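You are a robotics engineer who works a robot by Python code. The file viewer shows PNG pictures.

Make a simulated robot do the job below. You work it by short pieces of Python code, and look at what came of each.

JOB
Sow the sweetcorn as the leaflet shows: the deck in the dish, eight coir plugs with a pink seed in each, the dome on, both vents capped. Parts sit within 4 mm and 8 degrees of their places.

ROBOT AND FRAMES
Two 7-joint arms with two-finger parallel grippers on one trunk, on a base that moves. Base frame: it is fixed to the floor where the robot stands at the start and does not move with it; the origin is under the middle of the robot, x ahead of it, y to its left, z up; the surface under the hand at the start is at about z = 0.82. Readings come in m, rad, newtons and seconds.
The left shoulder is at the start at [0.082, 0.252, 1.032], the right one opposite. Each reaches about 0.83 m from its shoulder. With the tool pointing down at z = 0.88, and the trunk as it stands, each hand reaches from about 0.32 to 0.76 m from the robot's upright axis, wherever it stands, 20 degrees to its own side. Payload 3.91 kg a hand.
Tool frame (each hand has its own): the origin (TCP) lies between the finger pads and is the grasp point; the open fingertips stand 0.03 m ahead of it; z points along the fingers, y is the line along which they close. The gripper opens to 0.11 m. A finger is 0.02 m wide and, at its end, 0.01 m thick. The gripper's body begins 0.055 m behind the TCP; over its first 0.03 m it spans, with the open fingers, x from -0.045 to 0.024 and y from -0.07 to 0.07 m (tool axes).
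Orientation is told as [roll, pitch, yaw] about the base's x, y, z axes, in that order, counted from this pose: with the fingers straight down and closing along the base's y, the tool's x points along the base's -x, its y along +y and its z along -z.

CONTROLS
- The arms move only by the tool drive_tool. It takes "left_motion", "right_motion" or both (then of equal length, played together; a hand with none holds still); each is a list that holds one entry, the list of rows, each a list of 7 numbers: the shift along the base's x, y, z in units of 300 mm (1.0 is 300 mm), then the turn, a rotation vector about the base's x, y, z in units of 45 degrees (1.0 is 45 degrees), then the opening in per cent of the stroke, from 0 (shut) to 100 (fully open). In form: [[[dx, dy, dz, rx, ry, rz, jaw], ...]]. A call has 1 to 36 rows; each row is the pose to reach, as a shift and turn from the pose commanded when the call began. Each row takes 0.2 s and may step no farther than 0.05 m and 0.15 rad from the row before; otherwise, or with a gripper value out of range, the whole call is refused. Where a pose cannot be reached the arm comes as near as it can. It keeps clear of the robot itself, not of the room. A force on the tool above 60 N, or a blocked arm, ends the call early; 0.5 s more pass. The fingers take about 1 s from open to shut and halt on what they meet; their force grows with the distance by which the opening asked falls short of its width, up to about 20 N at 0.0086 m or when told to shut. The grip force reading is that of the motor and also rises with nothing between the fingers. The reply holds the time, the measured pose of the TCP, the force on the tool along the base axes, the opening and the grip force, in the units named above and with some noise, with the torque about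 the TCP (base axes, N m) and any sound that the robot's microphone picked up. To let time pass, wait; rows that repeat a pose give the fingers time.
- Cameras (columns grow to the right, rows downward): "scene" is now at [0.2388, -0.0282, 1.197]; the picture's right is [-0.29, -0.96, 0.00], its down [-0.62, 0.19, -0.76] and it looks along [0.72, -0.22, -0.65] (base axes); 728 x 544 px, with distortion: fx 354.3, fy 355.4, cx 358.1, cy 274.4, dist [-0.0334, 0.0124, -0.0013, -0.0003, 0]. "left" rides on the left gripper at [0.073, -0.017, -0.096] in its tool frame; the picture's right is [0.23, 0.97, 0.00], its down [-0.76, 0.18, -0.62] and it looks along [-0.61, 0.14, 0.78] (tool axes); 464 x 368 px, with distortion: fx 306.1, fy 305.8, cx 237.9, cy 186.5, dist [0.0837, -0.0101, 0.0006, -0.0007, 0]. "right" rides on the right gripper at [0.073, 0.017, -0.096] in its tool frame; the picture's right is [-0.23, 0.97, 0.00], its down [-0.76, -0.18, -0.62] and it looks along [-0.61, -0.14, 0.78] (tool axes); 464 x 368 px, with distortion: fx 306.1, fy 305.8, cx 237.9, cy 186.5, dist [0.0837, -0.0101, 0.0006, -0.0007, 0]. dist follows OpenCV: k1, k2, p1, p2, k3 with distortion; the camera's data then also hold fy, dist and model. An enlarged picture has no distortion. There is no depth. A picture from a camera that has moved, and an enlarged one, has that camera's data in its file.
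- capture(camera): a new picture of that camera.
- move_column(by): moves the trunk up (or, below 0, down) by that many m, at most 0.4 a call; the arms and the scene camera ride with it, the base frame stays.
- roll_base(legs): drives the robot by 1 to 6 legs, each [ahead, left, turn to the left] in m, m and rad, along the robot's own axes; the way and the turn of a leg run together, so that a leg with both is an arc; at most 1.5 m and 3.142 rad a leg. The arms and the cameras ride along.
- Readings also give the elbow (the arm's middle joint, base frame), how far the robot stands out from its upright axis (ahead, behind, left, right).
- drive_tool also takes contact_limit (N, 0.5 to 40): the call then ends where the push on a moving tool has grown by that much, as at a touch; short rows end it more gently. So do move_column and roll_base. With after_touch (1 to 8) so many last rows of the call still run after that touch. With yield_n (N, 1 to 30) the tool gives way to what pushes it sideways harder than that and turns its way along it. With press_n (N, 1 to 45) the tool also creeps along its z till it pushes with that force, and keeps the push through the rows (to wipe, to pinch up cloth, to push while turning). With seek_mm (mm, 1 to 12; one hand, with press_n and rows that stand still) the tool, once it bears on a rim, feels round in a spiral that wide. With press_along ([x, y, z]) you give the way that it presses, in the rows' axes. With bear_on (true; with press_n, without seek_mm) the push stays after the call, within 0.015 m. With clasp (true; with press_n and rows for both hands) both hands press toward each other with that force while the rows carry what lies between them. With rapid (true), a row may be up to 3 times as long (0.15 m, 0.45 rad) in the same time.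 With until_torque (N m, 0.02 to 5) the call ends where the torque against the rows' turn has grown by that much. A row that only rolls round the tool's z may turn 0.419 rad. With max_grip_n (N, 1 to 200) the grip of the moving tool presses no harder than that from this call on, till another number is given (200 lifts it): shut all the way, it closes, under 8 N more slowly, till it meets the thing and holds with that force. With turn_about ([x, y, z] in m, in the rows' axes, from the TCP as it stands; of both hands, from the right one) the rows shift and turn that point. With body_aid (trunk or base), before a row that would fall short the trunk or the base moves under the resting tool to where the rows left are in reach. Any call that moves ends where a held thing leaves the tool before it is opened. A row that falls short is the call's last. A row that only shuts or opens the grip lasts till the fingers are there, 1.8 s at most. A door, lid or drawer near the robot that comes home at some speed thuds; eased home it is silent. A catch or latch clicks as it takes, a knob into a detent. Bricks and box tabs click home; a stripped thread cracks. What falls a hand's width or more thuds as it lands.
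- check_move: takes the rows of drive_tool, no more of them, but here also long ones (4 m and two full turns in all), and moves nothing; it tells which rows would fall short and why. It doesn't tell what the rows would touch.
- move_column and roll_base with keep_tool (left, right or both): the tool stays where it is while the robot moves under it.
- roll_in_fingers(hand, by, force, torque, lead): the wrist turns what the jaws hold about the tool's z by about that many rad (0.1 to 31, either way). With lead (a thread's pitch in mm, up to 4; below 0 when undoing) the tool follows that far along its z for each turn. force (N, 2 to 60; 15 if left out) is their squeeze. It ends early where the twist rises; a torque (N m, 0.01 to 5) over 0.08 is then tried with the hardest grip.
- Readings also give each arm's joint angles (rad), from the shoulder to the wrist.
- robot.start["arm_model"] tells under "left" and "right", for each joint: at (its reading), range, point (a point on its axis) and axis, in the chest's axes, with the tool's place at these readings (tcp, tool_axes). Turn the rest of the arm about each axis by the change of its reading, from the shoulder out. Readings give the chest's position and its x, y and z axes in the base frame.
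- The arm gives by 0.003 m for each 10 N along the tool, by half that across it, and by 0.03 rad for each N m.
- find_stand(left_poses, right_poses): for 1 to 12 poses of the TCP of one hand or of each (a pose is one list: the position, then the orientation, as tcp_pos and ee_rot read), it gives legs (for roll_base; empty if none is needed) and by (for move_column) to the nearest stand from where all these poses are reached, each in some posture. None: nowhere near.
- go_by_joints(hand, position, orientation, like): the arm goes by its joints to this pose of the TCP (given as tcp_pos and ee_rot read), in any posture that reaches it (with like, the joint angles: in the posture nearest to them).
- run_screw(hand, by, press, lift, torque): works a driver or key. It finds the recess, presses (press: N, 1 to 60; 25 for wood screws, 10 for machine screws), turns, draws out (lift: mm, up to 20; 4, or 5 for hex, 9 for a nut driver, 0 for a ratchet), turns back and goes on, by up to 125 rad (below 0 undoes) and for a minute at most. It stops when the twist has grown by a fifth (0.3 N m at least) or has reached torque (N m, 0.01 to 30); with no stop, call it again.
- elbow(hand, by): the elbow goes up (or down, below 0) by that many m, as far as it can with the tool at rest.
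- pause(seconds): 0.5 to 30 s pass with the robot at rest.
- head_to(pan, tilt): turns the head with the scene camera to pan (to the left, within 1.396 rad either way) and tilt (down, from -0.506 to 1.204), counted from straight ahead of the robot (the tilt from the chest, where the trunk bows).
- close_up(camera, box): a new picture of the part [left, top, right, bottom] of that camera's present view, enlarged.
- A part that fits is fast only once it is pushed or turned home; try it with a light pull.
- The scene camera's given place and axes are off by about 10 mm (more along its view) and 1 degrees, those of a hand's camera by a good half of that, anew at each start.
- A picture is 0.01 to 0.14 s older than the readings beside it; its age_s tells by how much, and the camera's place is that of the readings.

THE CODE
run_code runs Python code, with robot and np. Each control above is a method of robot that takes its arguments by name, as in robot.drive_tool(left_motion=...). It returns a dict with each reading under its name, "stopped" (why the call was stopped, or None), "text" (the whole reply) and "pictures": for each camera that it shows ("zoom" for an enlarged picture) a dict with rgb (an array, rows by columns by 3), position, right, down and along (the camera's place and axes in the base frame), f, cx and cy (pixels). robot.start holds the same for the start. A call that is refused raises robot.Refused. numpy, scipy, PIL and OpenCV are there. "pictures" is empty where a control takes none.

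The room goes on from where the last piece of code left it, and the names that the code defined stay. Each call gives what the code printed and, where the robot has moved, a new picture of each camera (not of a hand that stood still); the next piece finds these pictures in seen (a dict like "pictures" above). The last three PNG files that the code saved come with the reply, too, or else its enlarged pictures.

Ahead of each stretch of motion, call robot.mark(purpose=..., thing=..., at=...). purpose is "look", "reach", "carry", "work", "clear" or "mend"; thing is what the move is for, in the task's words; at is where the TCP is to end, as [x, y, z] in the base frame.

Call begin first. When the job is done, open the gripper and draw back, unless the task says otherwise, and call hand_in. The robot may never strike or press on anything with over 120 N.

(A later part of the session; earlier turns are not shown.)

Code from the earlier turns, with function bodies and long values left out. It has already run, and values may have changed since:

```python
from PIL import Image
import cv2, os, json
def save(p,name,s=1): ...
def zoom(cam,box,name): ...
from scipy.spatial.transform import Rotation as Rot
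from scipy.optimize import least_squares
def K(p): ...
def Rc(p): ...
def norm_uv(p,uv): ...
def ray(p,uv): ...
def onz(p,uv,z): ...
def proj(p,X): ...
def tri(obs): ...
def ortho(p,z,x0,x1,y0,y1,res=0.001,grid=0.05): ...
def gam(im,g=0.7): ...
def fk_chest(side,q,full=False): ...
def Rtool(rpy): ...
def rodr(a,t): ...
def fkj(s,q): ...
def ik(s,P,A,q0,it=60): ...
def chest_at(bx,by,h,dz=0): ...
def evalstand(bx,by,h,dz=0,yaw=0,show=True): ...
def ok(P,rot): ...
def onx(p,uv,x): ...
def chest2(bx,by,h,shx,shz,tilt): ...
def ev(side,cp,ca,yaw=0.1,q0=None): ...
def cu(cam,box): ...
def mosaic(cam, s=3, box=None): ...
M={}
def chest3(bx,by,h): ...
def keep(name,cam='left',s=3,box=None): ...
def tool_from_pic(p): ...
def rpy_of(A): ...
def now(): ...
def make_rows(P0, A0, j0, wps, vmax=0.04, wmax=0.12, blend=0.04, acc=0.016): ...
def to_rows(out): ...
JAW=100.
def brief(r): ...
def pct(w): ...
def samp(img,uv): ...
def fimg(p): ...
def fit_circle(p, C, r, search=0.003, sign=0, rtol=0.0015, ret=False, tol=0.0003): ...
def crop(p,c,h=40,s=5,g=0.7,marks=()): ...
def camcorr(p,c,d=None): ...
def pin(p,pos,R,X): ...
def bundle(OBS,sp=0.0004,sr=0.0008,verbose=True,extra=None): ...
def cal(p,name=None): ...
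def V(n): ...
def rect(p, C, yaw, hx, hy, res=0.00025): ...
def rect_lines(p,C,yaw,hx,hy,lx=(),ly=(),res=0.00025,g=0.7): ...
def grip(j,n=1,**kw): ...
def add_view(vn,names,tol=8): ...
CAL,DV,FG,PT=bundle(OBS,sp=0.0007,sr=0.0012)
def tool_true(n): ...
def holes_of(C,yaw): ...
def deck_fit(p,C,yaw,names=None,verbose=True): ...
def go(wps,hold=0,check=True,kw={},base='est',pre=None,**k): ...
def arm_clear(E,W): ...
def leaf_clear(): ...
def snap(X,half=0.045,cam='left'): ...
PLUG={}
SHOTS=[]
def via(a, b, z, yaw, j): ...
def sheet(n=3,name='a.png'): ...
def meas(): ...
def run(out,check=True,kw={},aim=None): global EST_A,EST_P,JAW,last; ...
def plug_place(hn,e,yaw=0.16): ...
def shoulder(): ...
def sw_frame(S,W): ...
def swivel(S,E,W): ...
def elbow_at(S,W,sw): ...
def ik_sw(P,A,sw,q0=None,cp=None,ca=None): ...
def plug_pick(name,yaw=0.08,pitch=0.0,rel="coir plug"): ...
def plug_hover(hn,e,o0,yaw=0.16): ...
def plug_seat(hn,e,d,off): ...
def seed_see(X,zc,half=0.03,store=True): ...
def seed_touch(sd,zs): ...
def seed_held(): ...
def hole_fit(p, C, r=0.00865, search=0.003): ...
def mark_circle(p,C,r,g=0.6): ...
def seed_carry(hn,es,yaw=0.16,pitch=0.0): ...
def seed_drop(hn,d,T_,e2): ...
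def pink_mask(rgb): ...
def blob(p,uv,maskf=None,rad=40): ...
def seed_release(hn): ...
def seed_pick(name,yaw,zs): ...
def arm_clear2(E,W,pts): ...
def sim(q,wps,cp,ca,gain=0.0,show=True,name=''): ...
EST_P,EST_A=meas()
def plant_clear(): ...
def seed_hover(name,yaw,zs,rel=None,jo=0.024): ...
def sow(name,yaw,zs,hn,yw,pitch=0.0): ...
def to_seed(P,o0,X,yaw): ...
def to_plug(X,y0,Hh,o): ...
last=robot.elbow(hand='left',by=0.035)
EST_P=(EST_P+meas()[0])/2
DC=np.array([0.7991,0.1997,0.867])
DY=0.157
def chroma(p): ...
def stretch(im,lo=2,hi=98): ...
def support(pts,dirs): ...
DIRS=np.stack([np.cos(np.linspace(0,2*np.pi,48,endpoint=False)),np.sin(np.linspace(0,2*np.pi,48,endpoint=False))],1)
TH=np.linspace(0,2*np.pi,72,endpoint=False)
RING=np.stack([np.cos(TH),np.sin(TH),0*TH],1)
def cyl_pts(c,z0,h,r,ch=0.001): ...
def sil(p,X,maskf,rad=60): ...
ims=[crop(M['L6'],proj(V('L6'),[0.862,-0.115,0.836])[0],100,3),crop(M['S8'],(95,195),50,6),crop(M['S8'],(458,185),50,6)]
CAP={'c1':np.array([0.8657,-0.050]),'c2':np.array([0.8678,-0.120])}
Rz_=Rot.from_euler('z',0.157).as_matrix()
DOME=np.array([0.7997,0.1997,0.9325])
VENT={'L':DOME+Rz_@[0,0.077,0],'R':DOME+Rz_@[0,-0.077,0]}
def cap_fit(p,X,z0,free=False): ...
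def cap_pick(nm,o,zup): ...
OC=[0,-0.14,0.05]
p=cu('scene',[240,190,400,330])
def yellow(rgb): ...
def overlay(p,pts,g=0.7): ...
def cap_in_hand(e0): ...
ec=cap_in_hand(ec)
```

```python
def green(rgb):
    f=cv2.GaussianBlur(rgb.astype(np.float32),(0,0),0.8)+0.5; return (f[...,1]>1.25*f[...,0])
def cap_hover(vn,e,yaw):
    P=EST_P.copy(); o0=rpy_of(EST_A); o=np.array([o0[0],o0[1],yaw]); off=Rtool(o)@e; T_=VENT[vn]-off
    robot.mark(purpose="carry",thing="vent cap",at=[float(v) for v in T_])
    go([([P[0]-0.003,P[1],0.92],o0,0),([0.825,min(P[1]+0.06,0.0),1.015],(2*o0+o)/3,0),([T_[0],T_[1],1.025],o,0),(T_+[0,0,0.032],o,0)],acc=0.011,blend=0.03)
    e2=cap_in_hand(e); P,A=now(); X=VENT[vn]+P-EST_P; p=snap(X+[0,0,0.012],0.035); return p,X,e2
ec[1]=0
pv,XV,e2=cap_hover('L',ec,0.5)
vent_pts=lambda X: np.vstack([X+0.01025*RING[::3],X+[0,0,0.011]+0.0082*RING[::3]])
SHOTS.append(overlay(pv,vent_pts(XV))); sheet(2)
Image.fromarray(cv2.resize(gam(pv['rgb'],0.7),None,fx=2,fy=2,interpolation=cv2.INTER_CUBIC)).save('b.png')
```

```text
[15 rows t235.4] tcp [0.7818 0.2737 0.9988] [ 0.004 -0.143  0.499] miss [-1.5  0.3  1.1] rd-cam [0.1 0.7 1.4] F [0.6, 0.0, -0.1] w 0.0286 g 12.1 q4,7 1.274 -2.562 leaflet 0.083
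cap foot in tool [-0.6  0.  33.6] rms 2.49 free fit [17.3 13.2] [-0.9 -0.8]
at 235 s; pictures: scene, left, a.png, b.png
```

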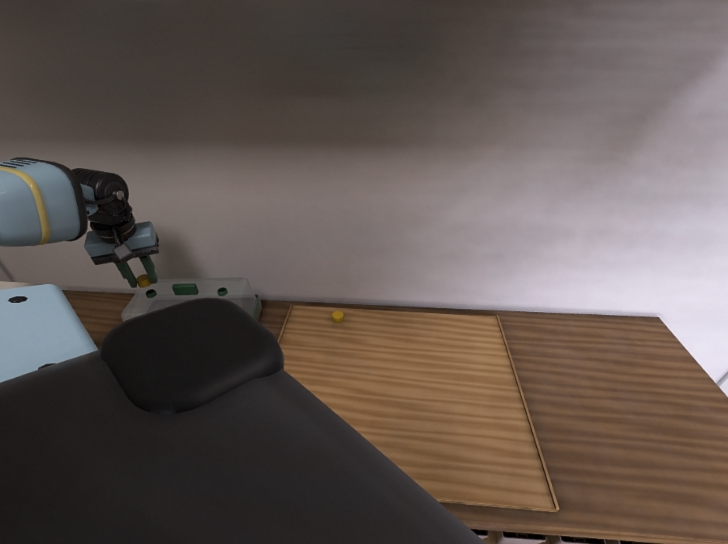

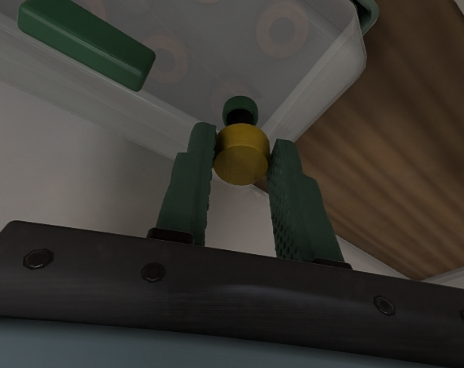

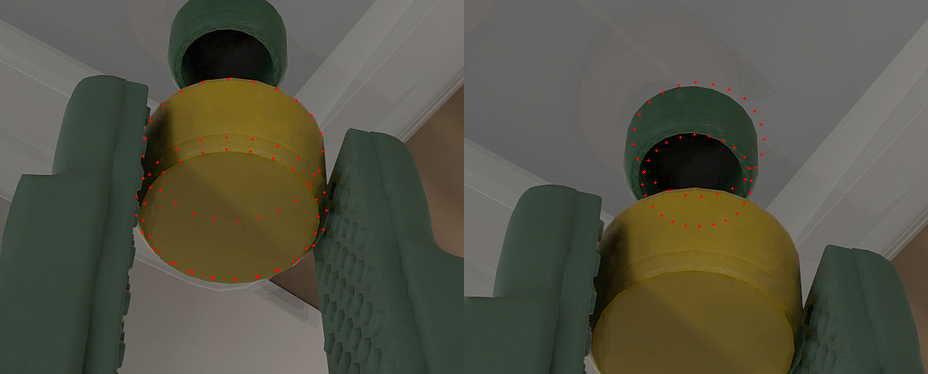

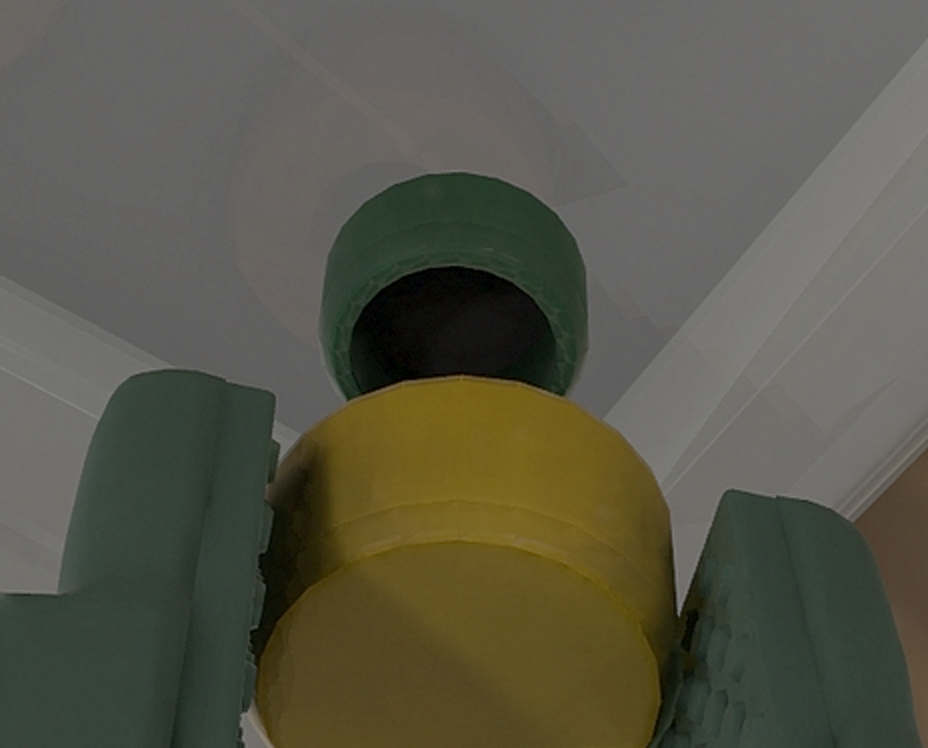

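```python
def near_arc(p,X,r,maskf,off=0.004,rad=90):
    s_=sil(p,X+[0,0,off],maskf,rad); sel=DIRS[:,1]<-0.45
    s=least_squares(lambda x:(support(pin(p,p['position'],Rc(p),np.r_[x,X[2]]+r*RING),DIRS)-s_)[sel],X[:2],x_scale=0.001,loss='soft_l1')
    return np.r_[s.x,X[2]],np.sqrt((s.fun**2).mean())
def cap_align(pv,XV,e):
    P,A=now(); v,r1=near_arc(pv,XV,0.0102,green,rad=60); c,r2=near_arc(pv,P+A@e,0.0141,yellow,0.008,150)
    print('vent vs map',((v-XV)*1000).round(1),'rms %.2f'%r1,'cap in tool',(A.T@(c-P)*1000).round(1),'rms %.2f'%r2)
    ec_=A.T@(c-P); ec_[1]=0; ec_[0]=(ec_[0]+e[0])/2; d=v-(P+A@ec_); print('shift',(d*1000).round(1))
    SHOTS.append(overlay(pv,np.vstack([v+0.0102*RING[::3],c+0.0141*RING[::3]]))); return d
d=cap_align(pv,XV,ec)
assert np.linalg.norm(d[:2])<0.003
P=EST_P.copy(); zs=P[2]+d[2]; print('seat expected at',zs)
go([([P[0]+0.9*d[0],P[1]+0.9*d[1],P[2]-0.012],None,0),([P[0]+0.9*d[0],P[1]+0.9*d[1],zs-0.003],None,0)],vmax=0.004,acc=0.004,blend=0.003,kw=dict(contact_limit=4))
print(last['left_moment']); e3=cap_in_hand(ec)
p=cu('scene',[100,240,222,330]); SHOTS.append(gam(p['rgb'])); sheet(3)
```

```text
vent vs map [ 1.2 -0.4  0. ] rms 0.18 cap in tool [-0.6 -0.1 33.6] rms 1.19
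shift [  1.4  -0.7 -32.3]
seat expected at 0.9657311364222315
[10 rows t238.0] tcp [0.7835 0.272  0.9661] [ 0.003 -0.142  0.498] miss [-0.7 -0.8  3.4] rd-cam [-0.4  0.5 -0.3] F [-0.7, -0.4, 0.9] w 0.0286 g 11.8 q4,7 1.239 -2.571 leaflet 0.063
  STOP stopped in row 10 (left hand): the force on the tool changed by as much as was asked; the 
[0.0, 0.0, -0.01]
cap foot in tool [-0.7 -0.  33.6] rms 2.00 free fit [16.6 13.4] [-0.6 -0.6]
at 238 s; pictures: scene, left, a.png
```

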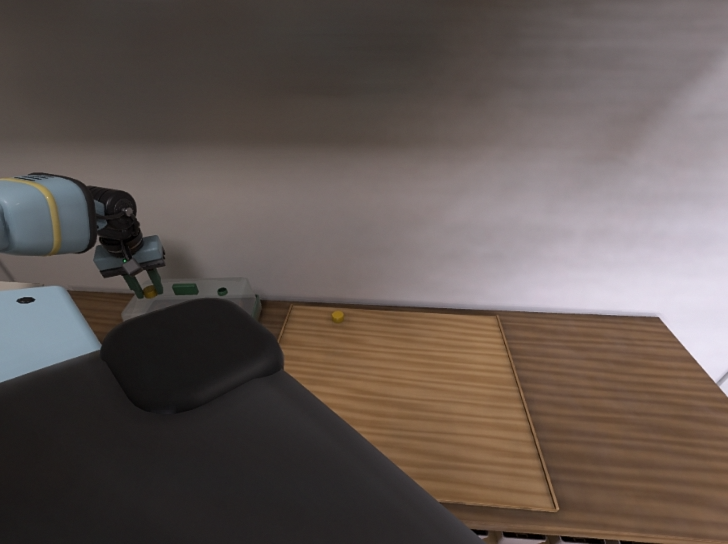

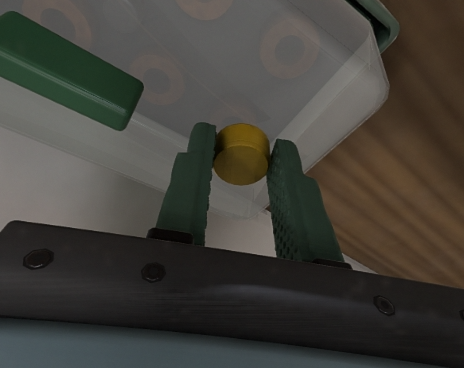

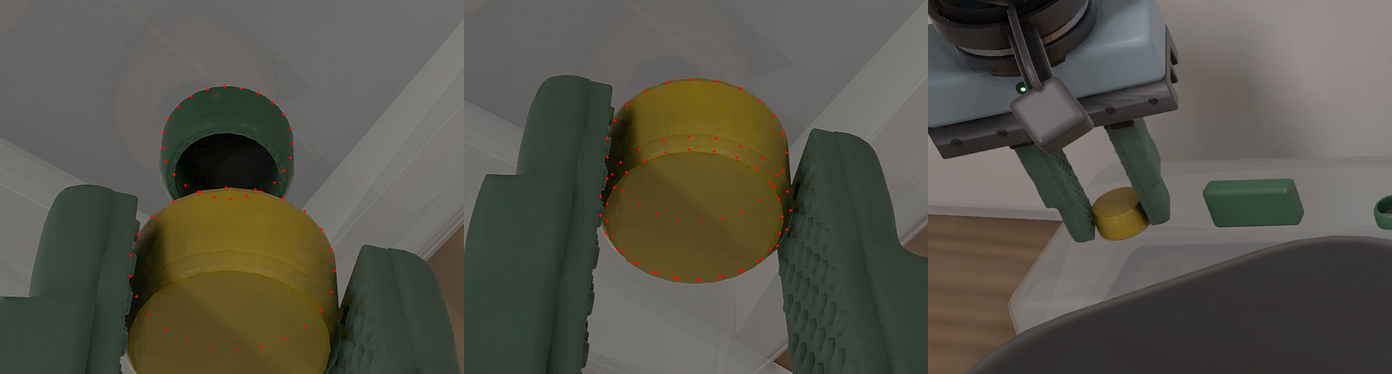

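```python
robot.mark(purpose="work",thing="vent cap",at=[float(v) for v in EST_P])
z_before=meas()[0][2]
run(np.array([[0,0,0,0,0,0,0]]*3,float),False,dict(press_n=10,press_along=[0,0,-1]))
print(last['text'][-300:]); print(z_before,meas()[0]); e3=cap_in_hand(ec)
p=cu('scene',[100,240,222,330]); SHOTS.append(gam(p['rgb'])); sheet(2)
```

```text
[3 rows t238.8] tcp [0.784  0.2731 0.9644] [ 0.004 -0.146  0.5  ] miss None rd-cam [0.9 0.7 0.5] F [-1.6, 0.6, 9.7] w 0.0286 g 12.0 q4,7 1.239 -2.569 leaflet 0.062
  >> heard: snap
ravel left (down, up): [-0.491, 0.023]
robot x, y, heading: [0.1389, -0.2413, -0.62]
stands out: [0.517, 0.28, 0.832, 0.558]
chest position: [0.1435, -0.2458, 1.243]
chest axes: [[0.7932, -0.5675, -0.2211], [0.582, 0.8132, 0.0006], [0.1795, -0.1292, 0.9752]]
head pan, tilt: [0.75, 0.649]
heard: snap
0.966134244577048 [0.784  0.2731 0.9644]
cap foot in tool [-0.7 -0.  33.6] rms 2.05 free fit [16.6 13.4] [-0.6 -0.6]
at 239 s; pictures: scene, a.png
```

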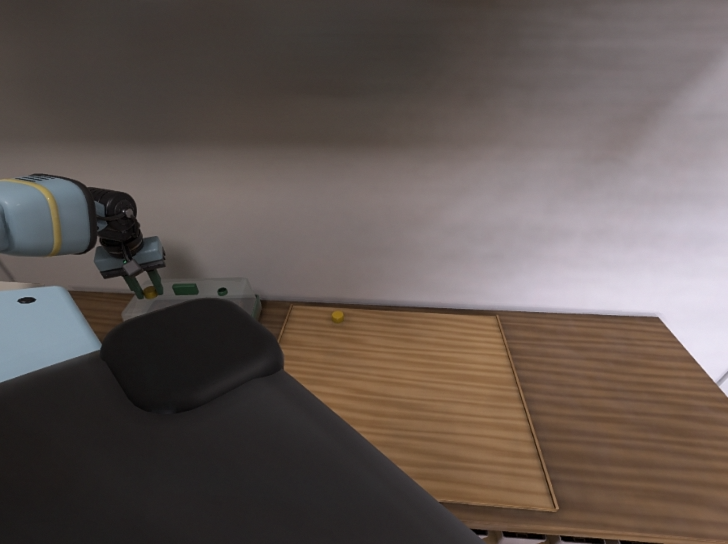

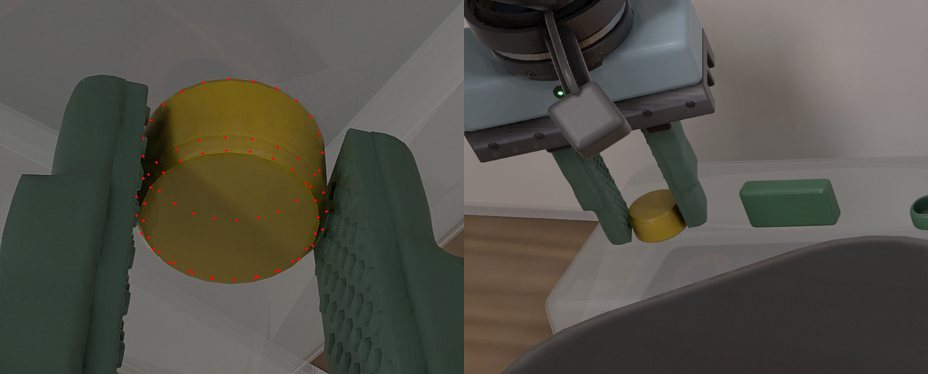

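```python
last=robot.pause(seconds=0.5); print(last['left_ft_force'],last['left_moment'],last['left_tcp_pos'],now()[0])
```

```text
[-0.4, 1.2, 8.9] [0.07, -0.06, 0.01] [0.7844, 0.2735, 0.9646] [0.7836 0.2727 0.9641]
at 239 s; pictures: scene
```

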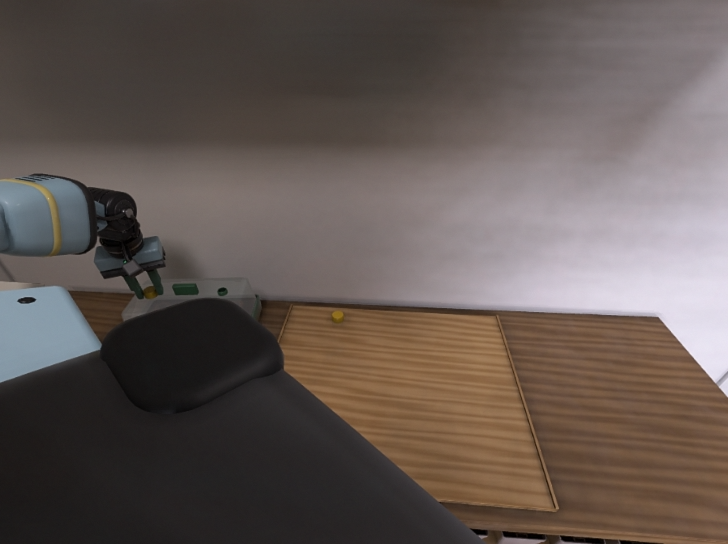

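```python
def cap_release():
    global EST_P,EST_A
    robot.mark(purpose="clear",thing="vent cap",at=[float(v) for v in meas()[0]])
    dz=max(0,last['left_ft_force'][2]-1)*0.00028
    run(np.array([[0,0,dz,0,0,0,0],[0,0,dz,0,0,0,0],[0,0,dz,0,0,0,pct(0.04)]],float),False)
    EST_P,EST_A=meas()
    p=snap(EST_P+EST_A@[0,0,0.028],0.04); SHOTS.append(gam(p['rgb'],0.7))
try:
    cap_release()
    ec=cap_pick('c2',OC,1.012); assert abs(ec[0])<0.003 and abs(ec[1])<0.002
    grip(0,max_grip_n=12); assert 0.026<last['left_width']<0.031
    ec=cap_in_hand(ec); ec[1]=0
    VENT['R']=VENT['R']+[0.0006,-0.0005,0]
    pv,XV,e2=cap_hover('R',ec,0.16)
    d=cap_align(pv,XV,ec)
finally: sheet(3)
```

```text
[3 rows t240.2] tcp [0.7839 0.2721 0.9639] [ 0.    -0.135  0.502] miss None rd-cam [ 0.1  2.4 -0.3] F [0.0, -0.1, 0.4] w 0.0402 g 0.1 q4,7 1.23 -2.578 leaflet 0.062
[17 rows t244.1] tcp [ 0.8632 -0.1202  0.8608] [ 0.002 -0.147  0.048] miss [ 0.1  0.  -0.9] rd-cam [-0.2 -0.   0.3] F [-0.9, -0.5, 0.1] w 0.0404 g 0.1 q4,7 1.192 -2.258 leaflet 0.172
cap foot in tool [-0.5  0.1 33.8] rms 4.67
[1 rows t244.8] tcp [ 0.8632 -0.1203  0.8605] [ 0.002 -0.147  0.048] miss None rd-cam [-0.3  0.1  0.3] F [-0.6, -0.1, -0.1] w 0.0284 g 12.0 q4,7 1.192 -2.258 leaflet 0.172
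cap foot in tool [-0.6  0.3 33.8] rms 13.15 free fit [11.5 16.1] [1.5 1.3]
[13 rows t247.7] tcp [0.8075 0.1228 0.9969] [ 0.003 -0.146  0.156] miss [ 0.5  0.6 -1. ] rd-cam [-1.  -0.7  1.1] F [0.0, -0.4, -0.3] w 0.0284 g 11.5 q4,7 1.529 -2.505 leaflet 0.136
cap foot in tool [-0.7  0.1 33.8] rms 2.49 free fit [16.8 13.4] [-0.8 -0.4]
vent vs map [ 0.5 -1.5  0. ] rms 0.24 cap in tool [-0.8 -0.  33.8] rms 0.75
shift [  0.2  -1.8 -31.7]
at 248 s; pictures: scene, left, a.png
```

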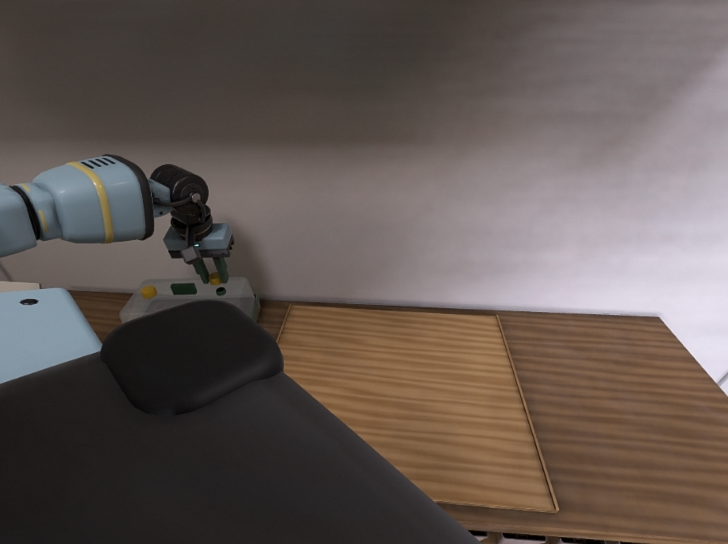

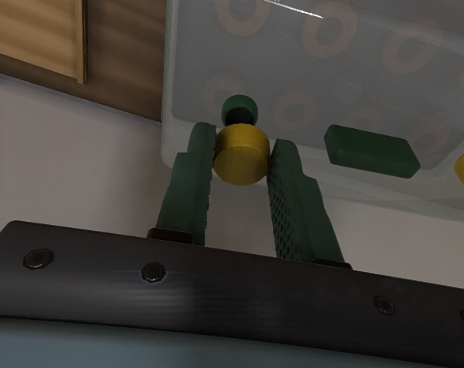

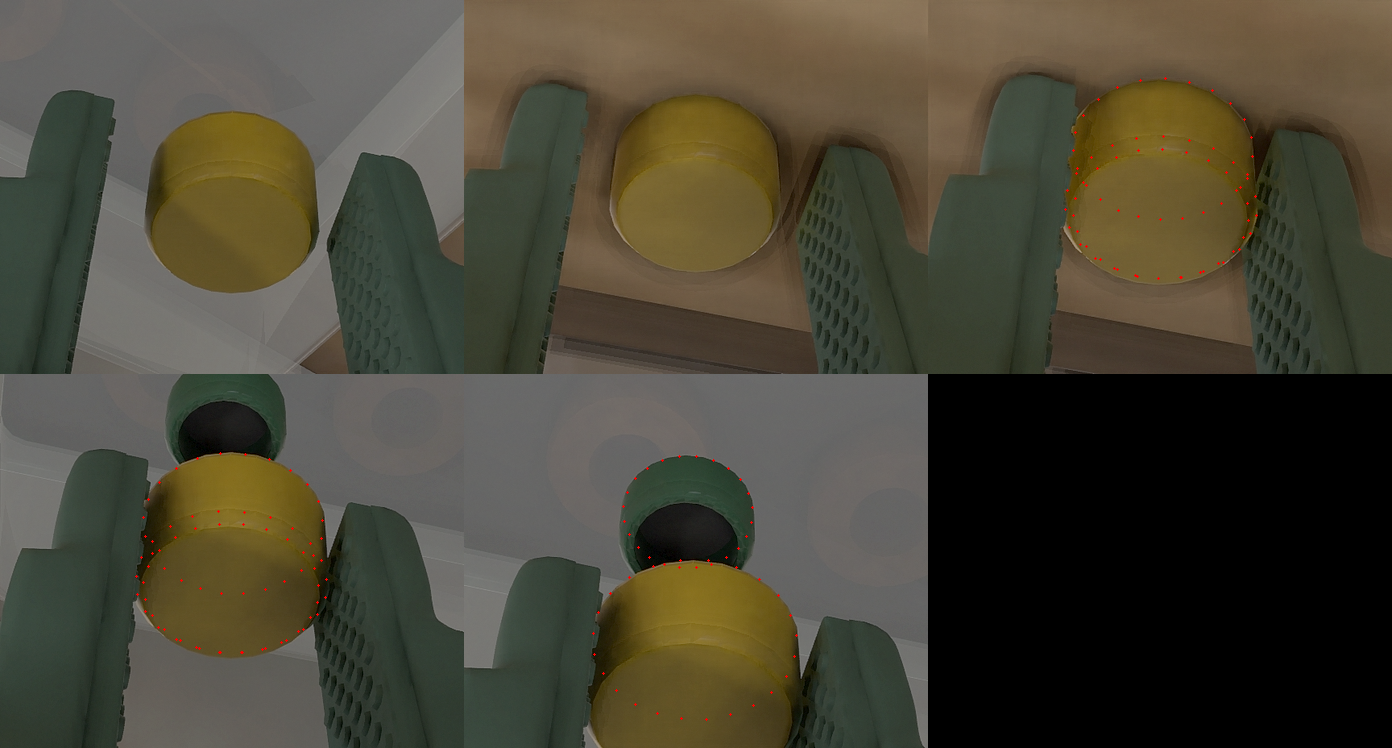

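```python
P=EST_P.copy(); zs=P[2]+d[2]; print('seat expected at',zs)
try:
    go([([P[0]+0.9*d[0],P[1]+0.9*d[1],P[2]-0.012],None,0),([P[0]+0.9*d[0],P[1]+0.9*d[1],zs-0.003],None,0)],vmax=0.004,acc=0.004,blend=0.003,kw=dict(contact_limit=4))
    assert meas()[0][2]<zs+0.004
    robot.mark(purpose="work",thing="vent cap",at=[float(v) for v in EST_P])
    run(np.array([[0,0,0,0,0,0,0]]*3,float),False,dict(press_n=10,press_along=[0,0,-1]))
finally:
    e3=cap_in_hand(ec); p=cu('scene',[130,240,276,345]); SHOTS.append(gam(p['rgb'])); sheet(2)
```

```text
seat expected at 0.9658861548153135
[10 rows t250.4] tcp [0.8085 0.1205 0.9655] [ 0.001 -0.147  0.155] miss [ 1.2 -0.3  2.6] rd-cam [ 0.5 -0.  -0.8] F [-0.8, -0.3, -0.6] w 0.0284 g 11.5 q4,7 1.51 -2.496 leaflet 0.126
  STOP stopped in row 10 (left hand): the force on the tool changed by as much as was asked; the 
[3 rows t251.3] tcp [0.8083 0.1206 0.9653] [ 0.001 -0.152  0.157] miss None rd-cam [ 1.  -0.4 -1.4] F [-0.3, 0.7, 10.4] w 0.0284 g 11.4 q4,7 1.508 -2.494 leaflet 0.125
cap foot in tool [-0.9  0.1 33.9] rms 2.35 free fit [16.4 13.5] [-0.5 -0.3]
at 251 s; pictures: scene, left, a.png
```

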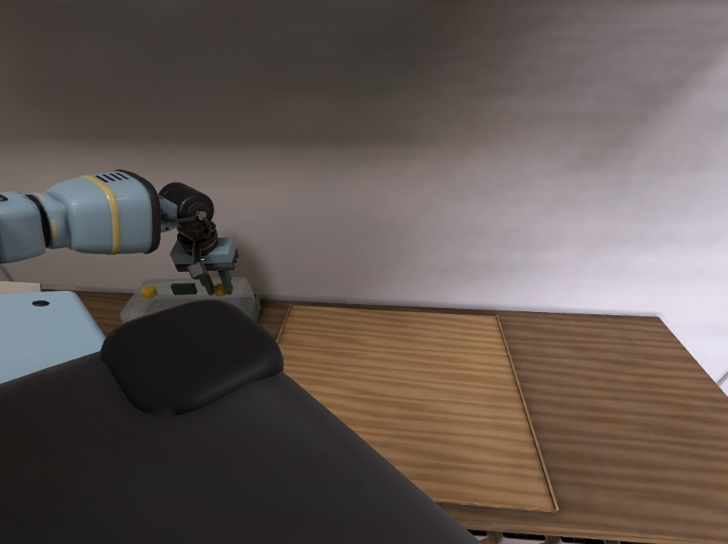

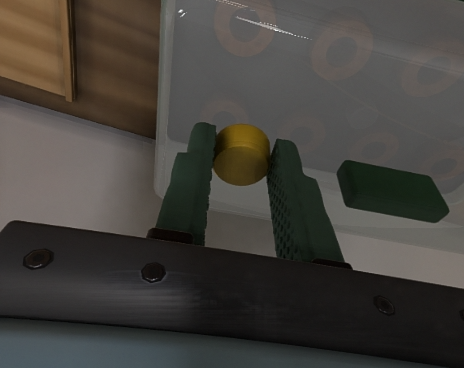

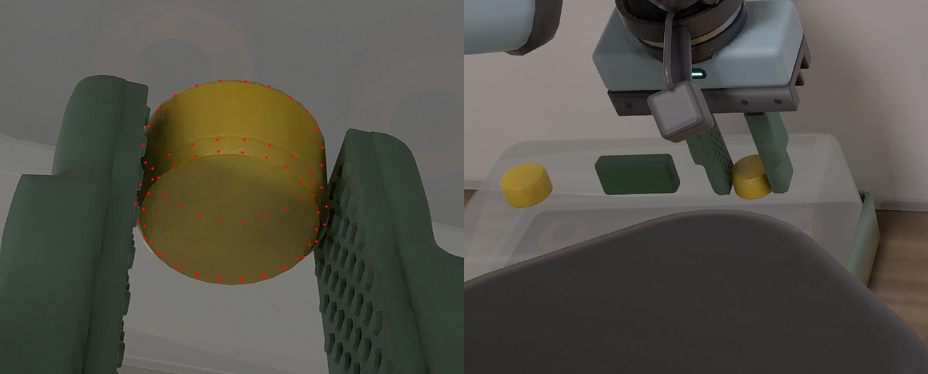

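```python
print(last['text'][-120:])
run(np.array([[0,0,0,0,0,0,0]]*4,float),False,dict(press_n=16,press_along=[0,0,-1],max_grip_n=200))
print(last['left_moment'])
e3=cap_in_hand(ec); p=cu('scene',[130,240,276,345]); SHOTS.append(gam(p['rgb'])); sheet(2)
```

```text
est axes: [[0.7917, -0.5664, -0.2291], [0.582, 0.8132, 0.0007], [0.1859, -0.1339, 0.9734]]
head pan, tilt: [0.75, 0.649]
[4 rows t252.3] tcp [0.8081 0.1208 0.9638] [-0.    -0.151  0.16 ] miss None rd-cam [-0.2 -0.1  0. ] F [-2.0, 1.2, 14.6] w 0.0284 g 19.9 q4,7 1.504 -2.492 leaflet 0.126
  >> heard: snap
[0.0, -0.07, 0.03]
cap foot in tool [-1.3  0.2 33.9] rms 2.62 free fit [16.4 13.6] [-0.5 -0.2]
at 252 s; pictures: scene, a.png
```

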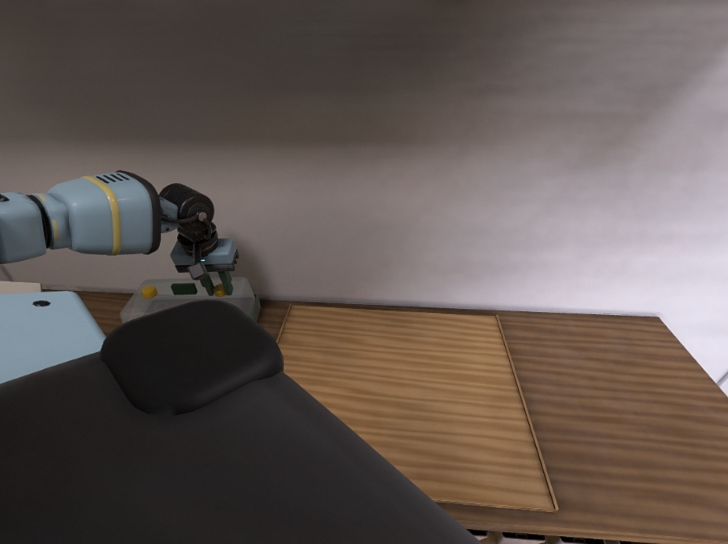

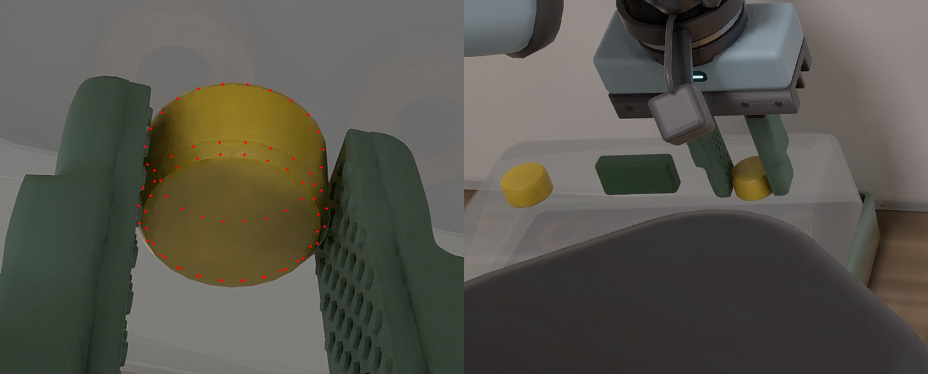

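```python
cap_release(); SHOTS.clear()
P=EST_P.copy()
robot.mark(purpose="clear",thing="vent cap",at=[0.735,0.185,1.11])
go([([P[0]-0.003,P[1],1.02],None,pct(0.045)),([0.735,0.185,1.11],[0,0,0.16],100)],acc=0.011,blend=0.03,hold=1)
keep('L17',box=[0,0,464,290]); keep('S9','scene',5,[110,255,276,365])
Image.fromarray(gam(M['L17']['rgb'],0.65)).save('a.png'); Image.fromarray(gam(M['S9']['rgb'],0.7)).save('b.png')
```

```text
[3 rows t253.2] tcp [0.8079 0.1206 0.9636] [-0.    -0.152  0.158] miss None rd-cam [-1.2  0.8  0.2] F [-0.9, 0.0, 6.7] w 0.0411 g 1.8 q4,7 1.51 -2.491 leaflet 0.125
[9 rows t255.2] tcp [0.7346 0.1868 1.1069] [-0.003  0.008  0.157] miss [-0.4  1.8 -3.1] rd-cam [-0.2  0.1 -0.3] F [-0.2, 0.3, 0.0] w 0.1098 g 0.1 q4,7 1.578 -2.663 leaflet 0.169
at 255 s; pictures: scene, left, a.png, b.png
```

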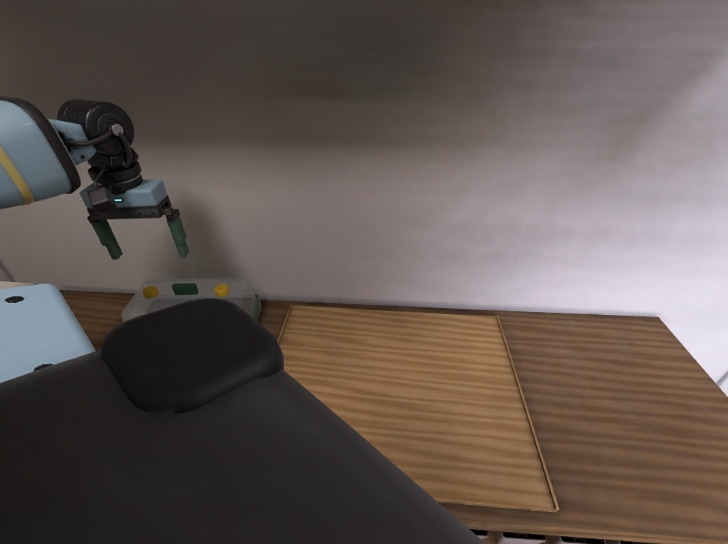

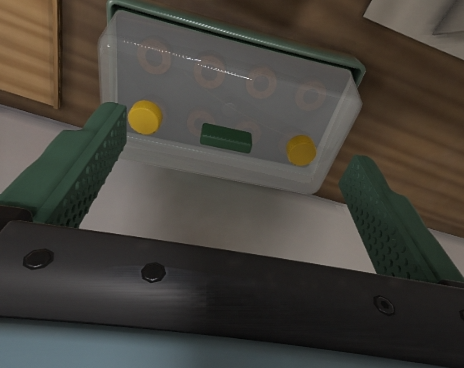

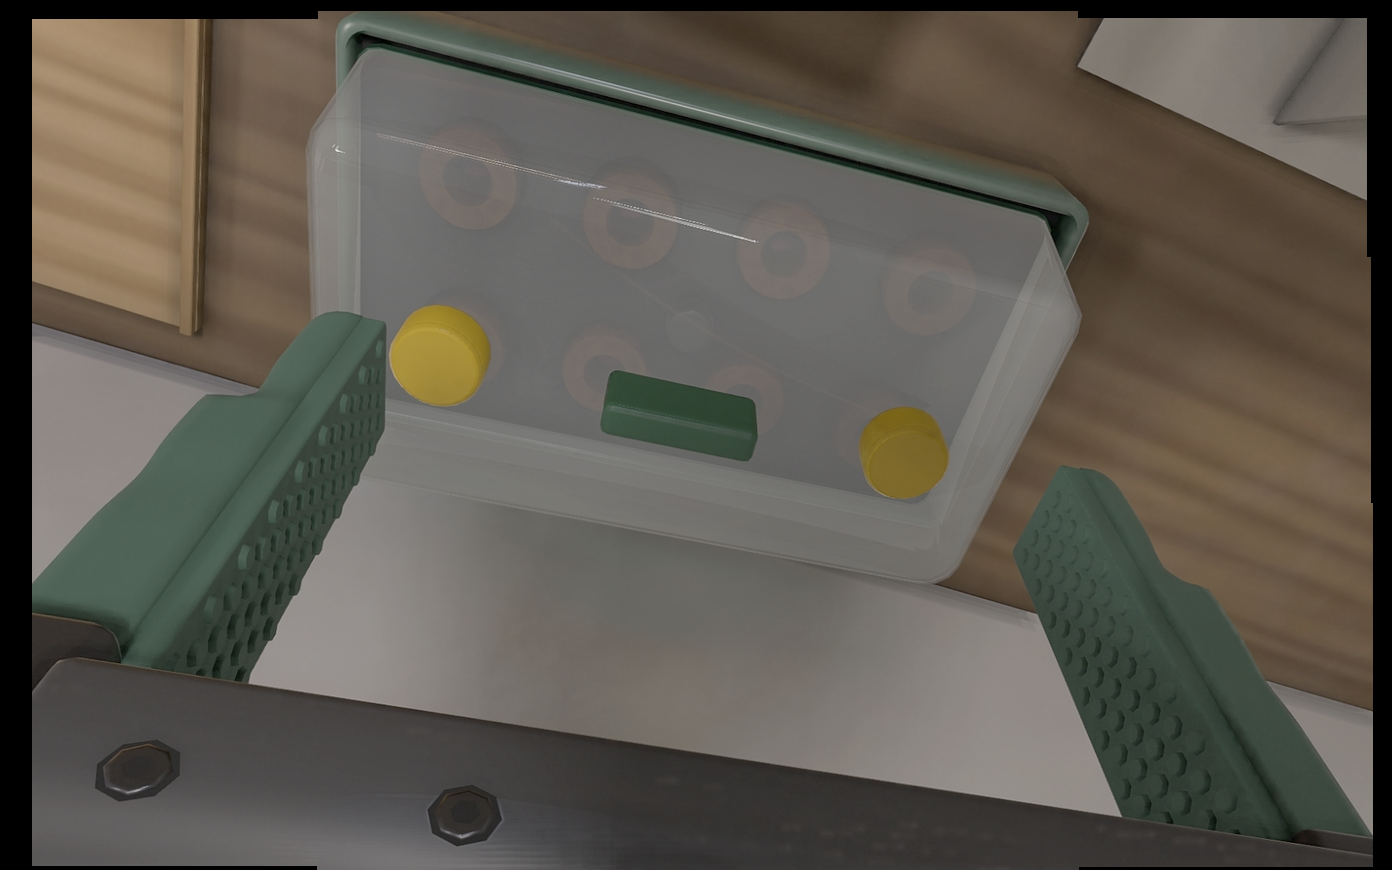

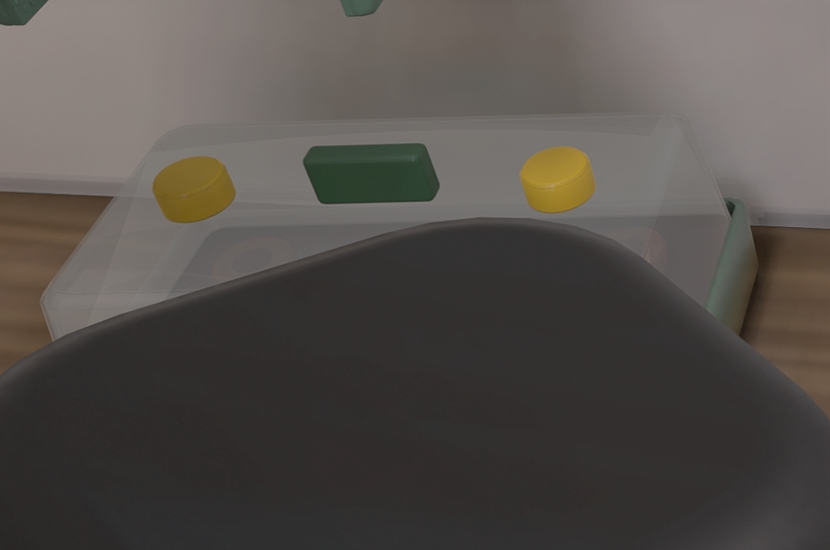

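```python
p=V('L17'); pc=chroma(p); offs=[]
for k in PLUG:
    f=fit_circle(pc,PLUG[k],0.0172,0.003,-1,0.0007,tol=0.0004)
    if f is not None and f[2]>25: offs.append(f[0]-PLUG[k]); print(k,((f[0]-PLUG[k])*1000).round(1)[:2],f[2],end=' | ')
off=np.median(offs,0); print('\npicture offset',off)
cs=[]
for k in 'LR':
    c,rms=cap_fit(p,VENT[k],0.9315); cs.append(c); print('cap',k,c-off,'rms %.2f'%rms)
cs=np.array(cs); dv=cs[0]-cs[1]; print('dome centre from caps minus dish centre mm',((cs.mean(0)-off-DC)*1000).round(1)[:2],'span',np.linalg.norm(dv),'yaw',np.arctan2(-dv[0],dv[1]),DY)
im1=rect_lines(p,np.r_[(DC+off)[:2],0.867],DY,0.085,0.145,(-0.0747,0.0747),(-0.134,0.134),res=0.00025,g=0.7)
im2=rect_lines(p,np.r_[(DC+off)[:2],0.858],DY,0.085,0.145,(-0.067,0.067),(-0.127,0.127),res=0.00025,g=0.7)
Image.fromarray(np.vstack([im1,im2])).save('a.png')
```

```text
F1 [-0.2 -2.4] 31 | F2 [-0.6  1. ] 53 | F3 [-0.6  0.5] 43 | F4 [ 1.1 -3.8] 36 | N1 [-0.7  0.9] 58 | N2 [-0.3  0.7] 64 | N3 [-0.4  0.6] 66 | N4 [-0.3  0.9] 65 | 
picture offset [-0.0003  0.0007  0.    ]
cap L [0.7892 0.2759 0.9315] rms 0.59
cap R [0.8135 0.1218 0.9315] rms 0.89
dome centre from caps minus dish centre mm [ 2.3 -0.8] span 0.1560410461412278 yaw 0.15618728161546522 0.157
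at 255 s; pictures: a.png
```

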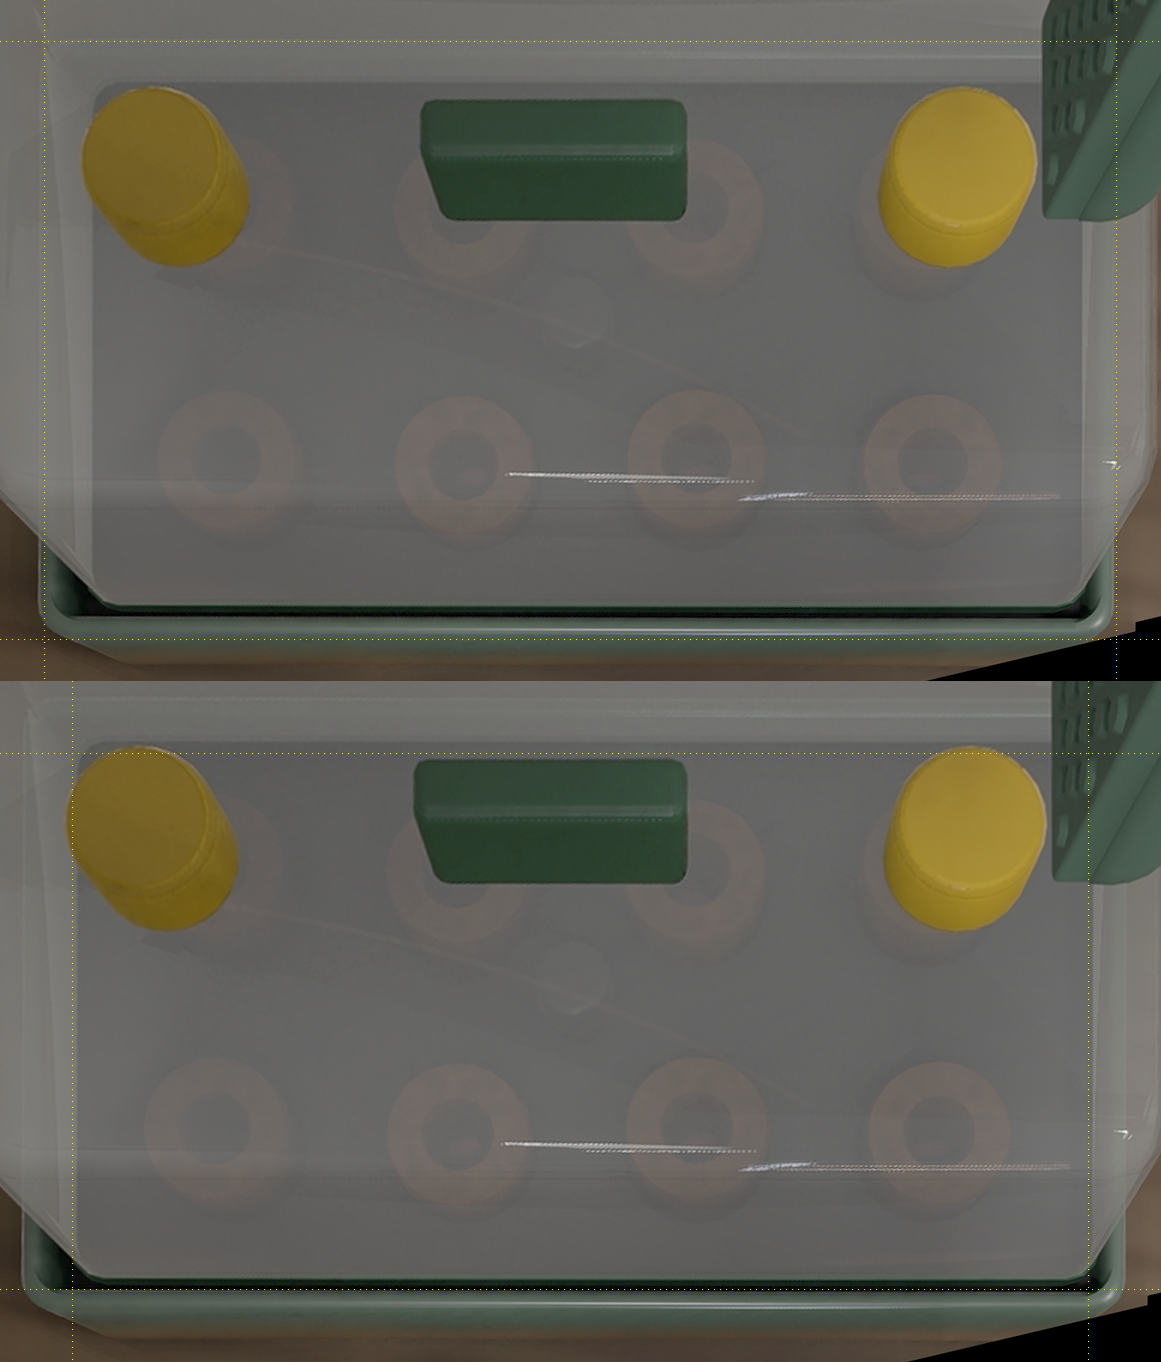

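```python
print('leaflet foot corner: start',onz(V('L0'),(937,502),0.825),'end',onz(V('L17'),(1079,67),0.825))
print('planter tube: start',PT['tFL'],'late',onz(V('L15'),(1338,618),PT['tFL'][2]))
print(last['left_width'],last['right_width'],last['left_tcp_pos'],last['right_tcp_pos'],last['left_ft_force'])
```

```text
leaflet foot corner: start [0.6691 0.3033 0.825 ] end [0.6699 0.3057 0.825 ]
planter tube: start [0.6427 0.1992 0.9321] late [0.6511 0.1996 0.9321]
0.1098 0.1101 [0.7345, 0.1868, 1.1067] [0.363, -0.7327, 1.1594] [-0.2, 0.3, 0.0]
at 255 s; pictures: none, as the robot has not moved
```

Request:
hand_in()

```text
Handed in.
```

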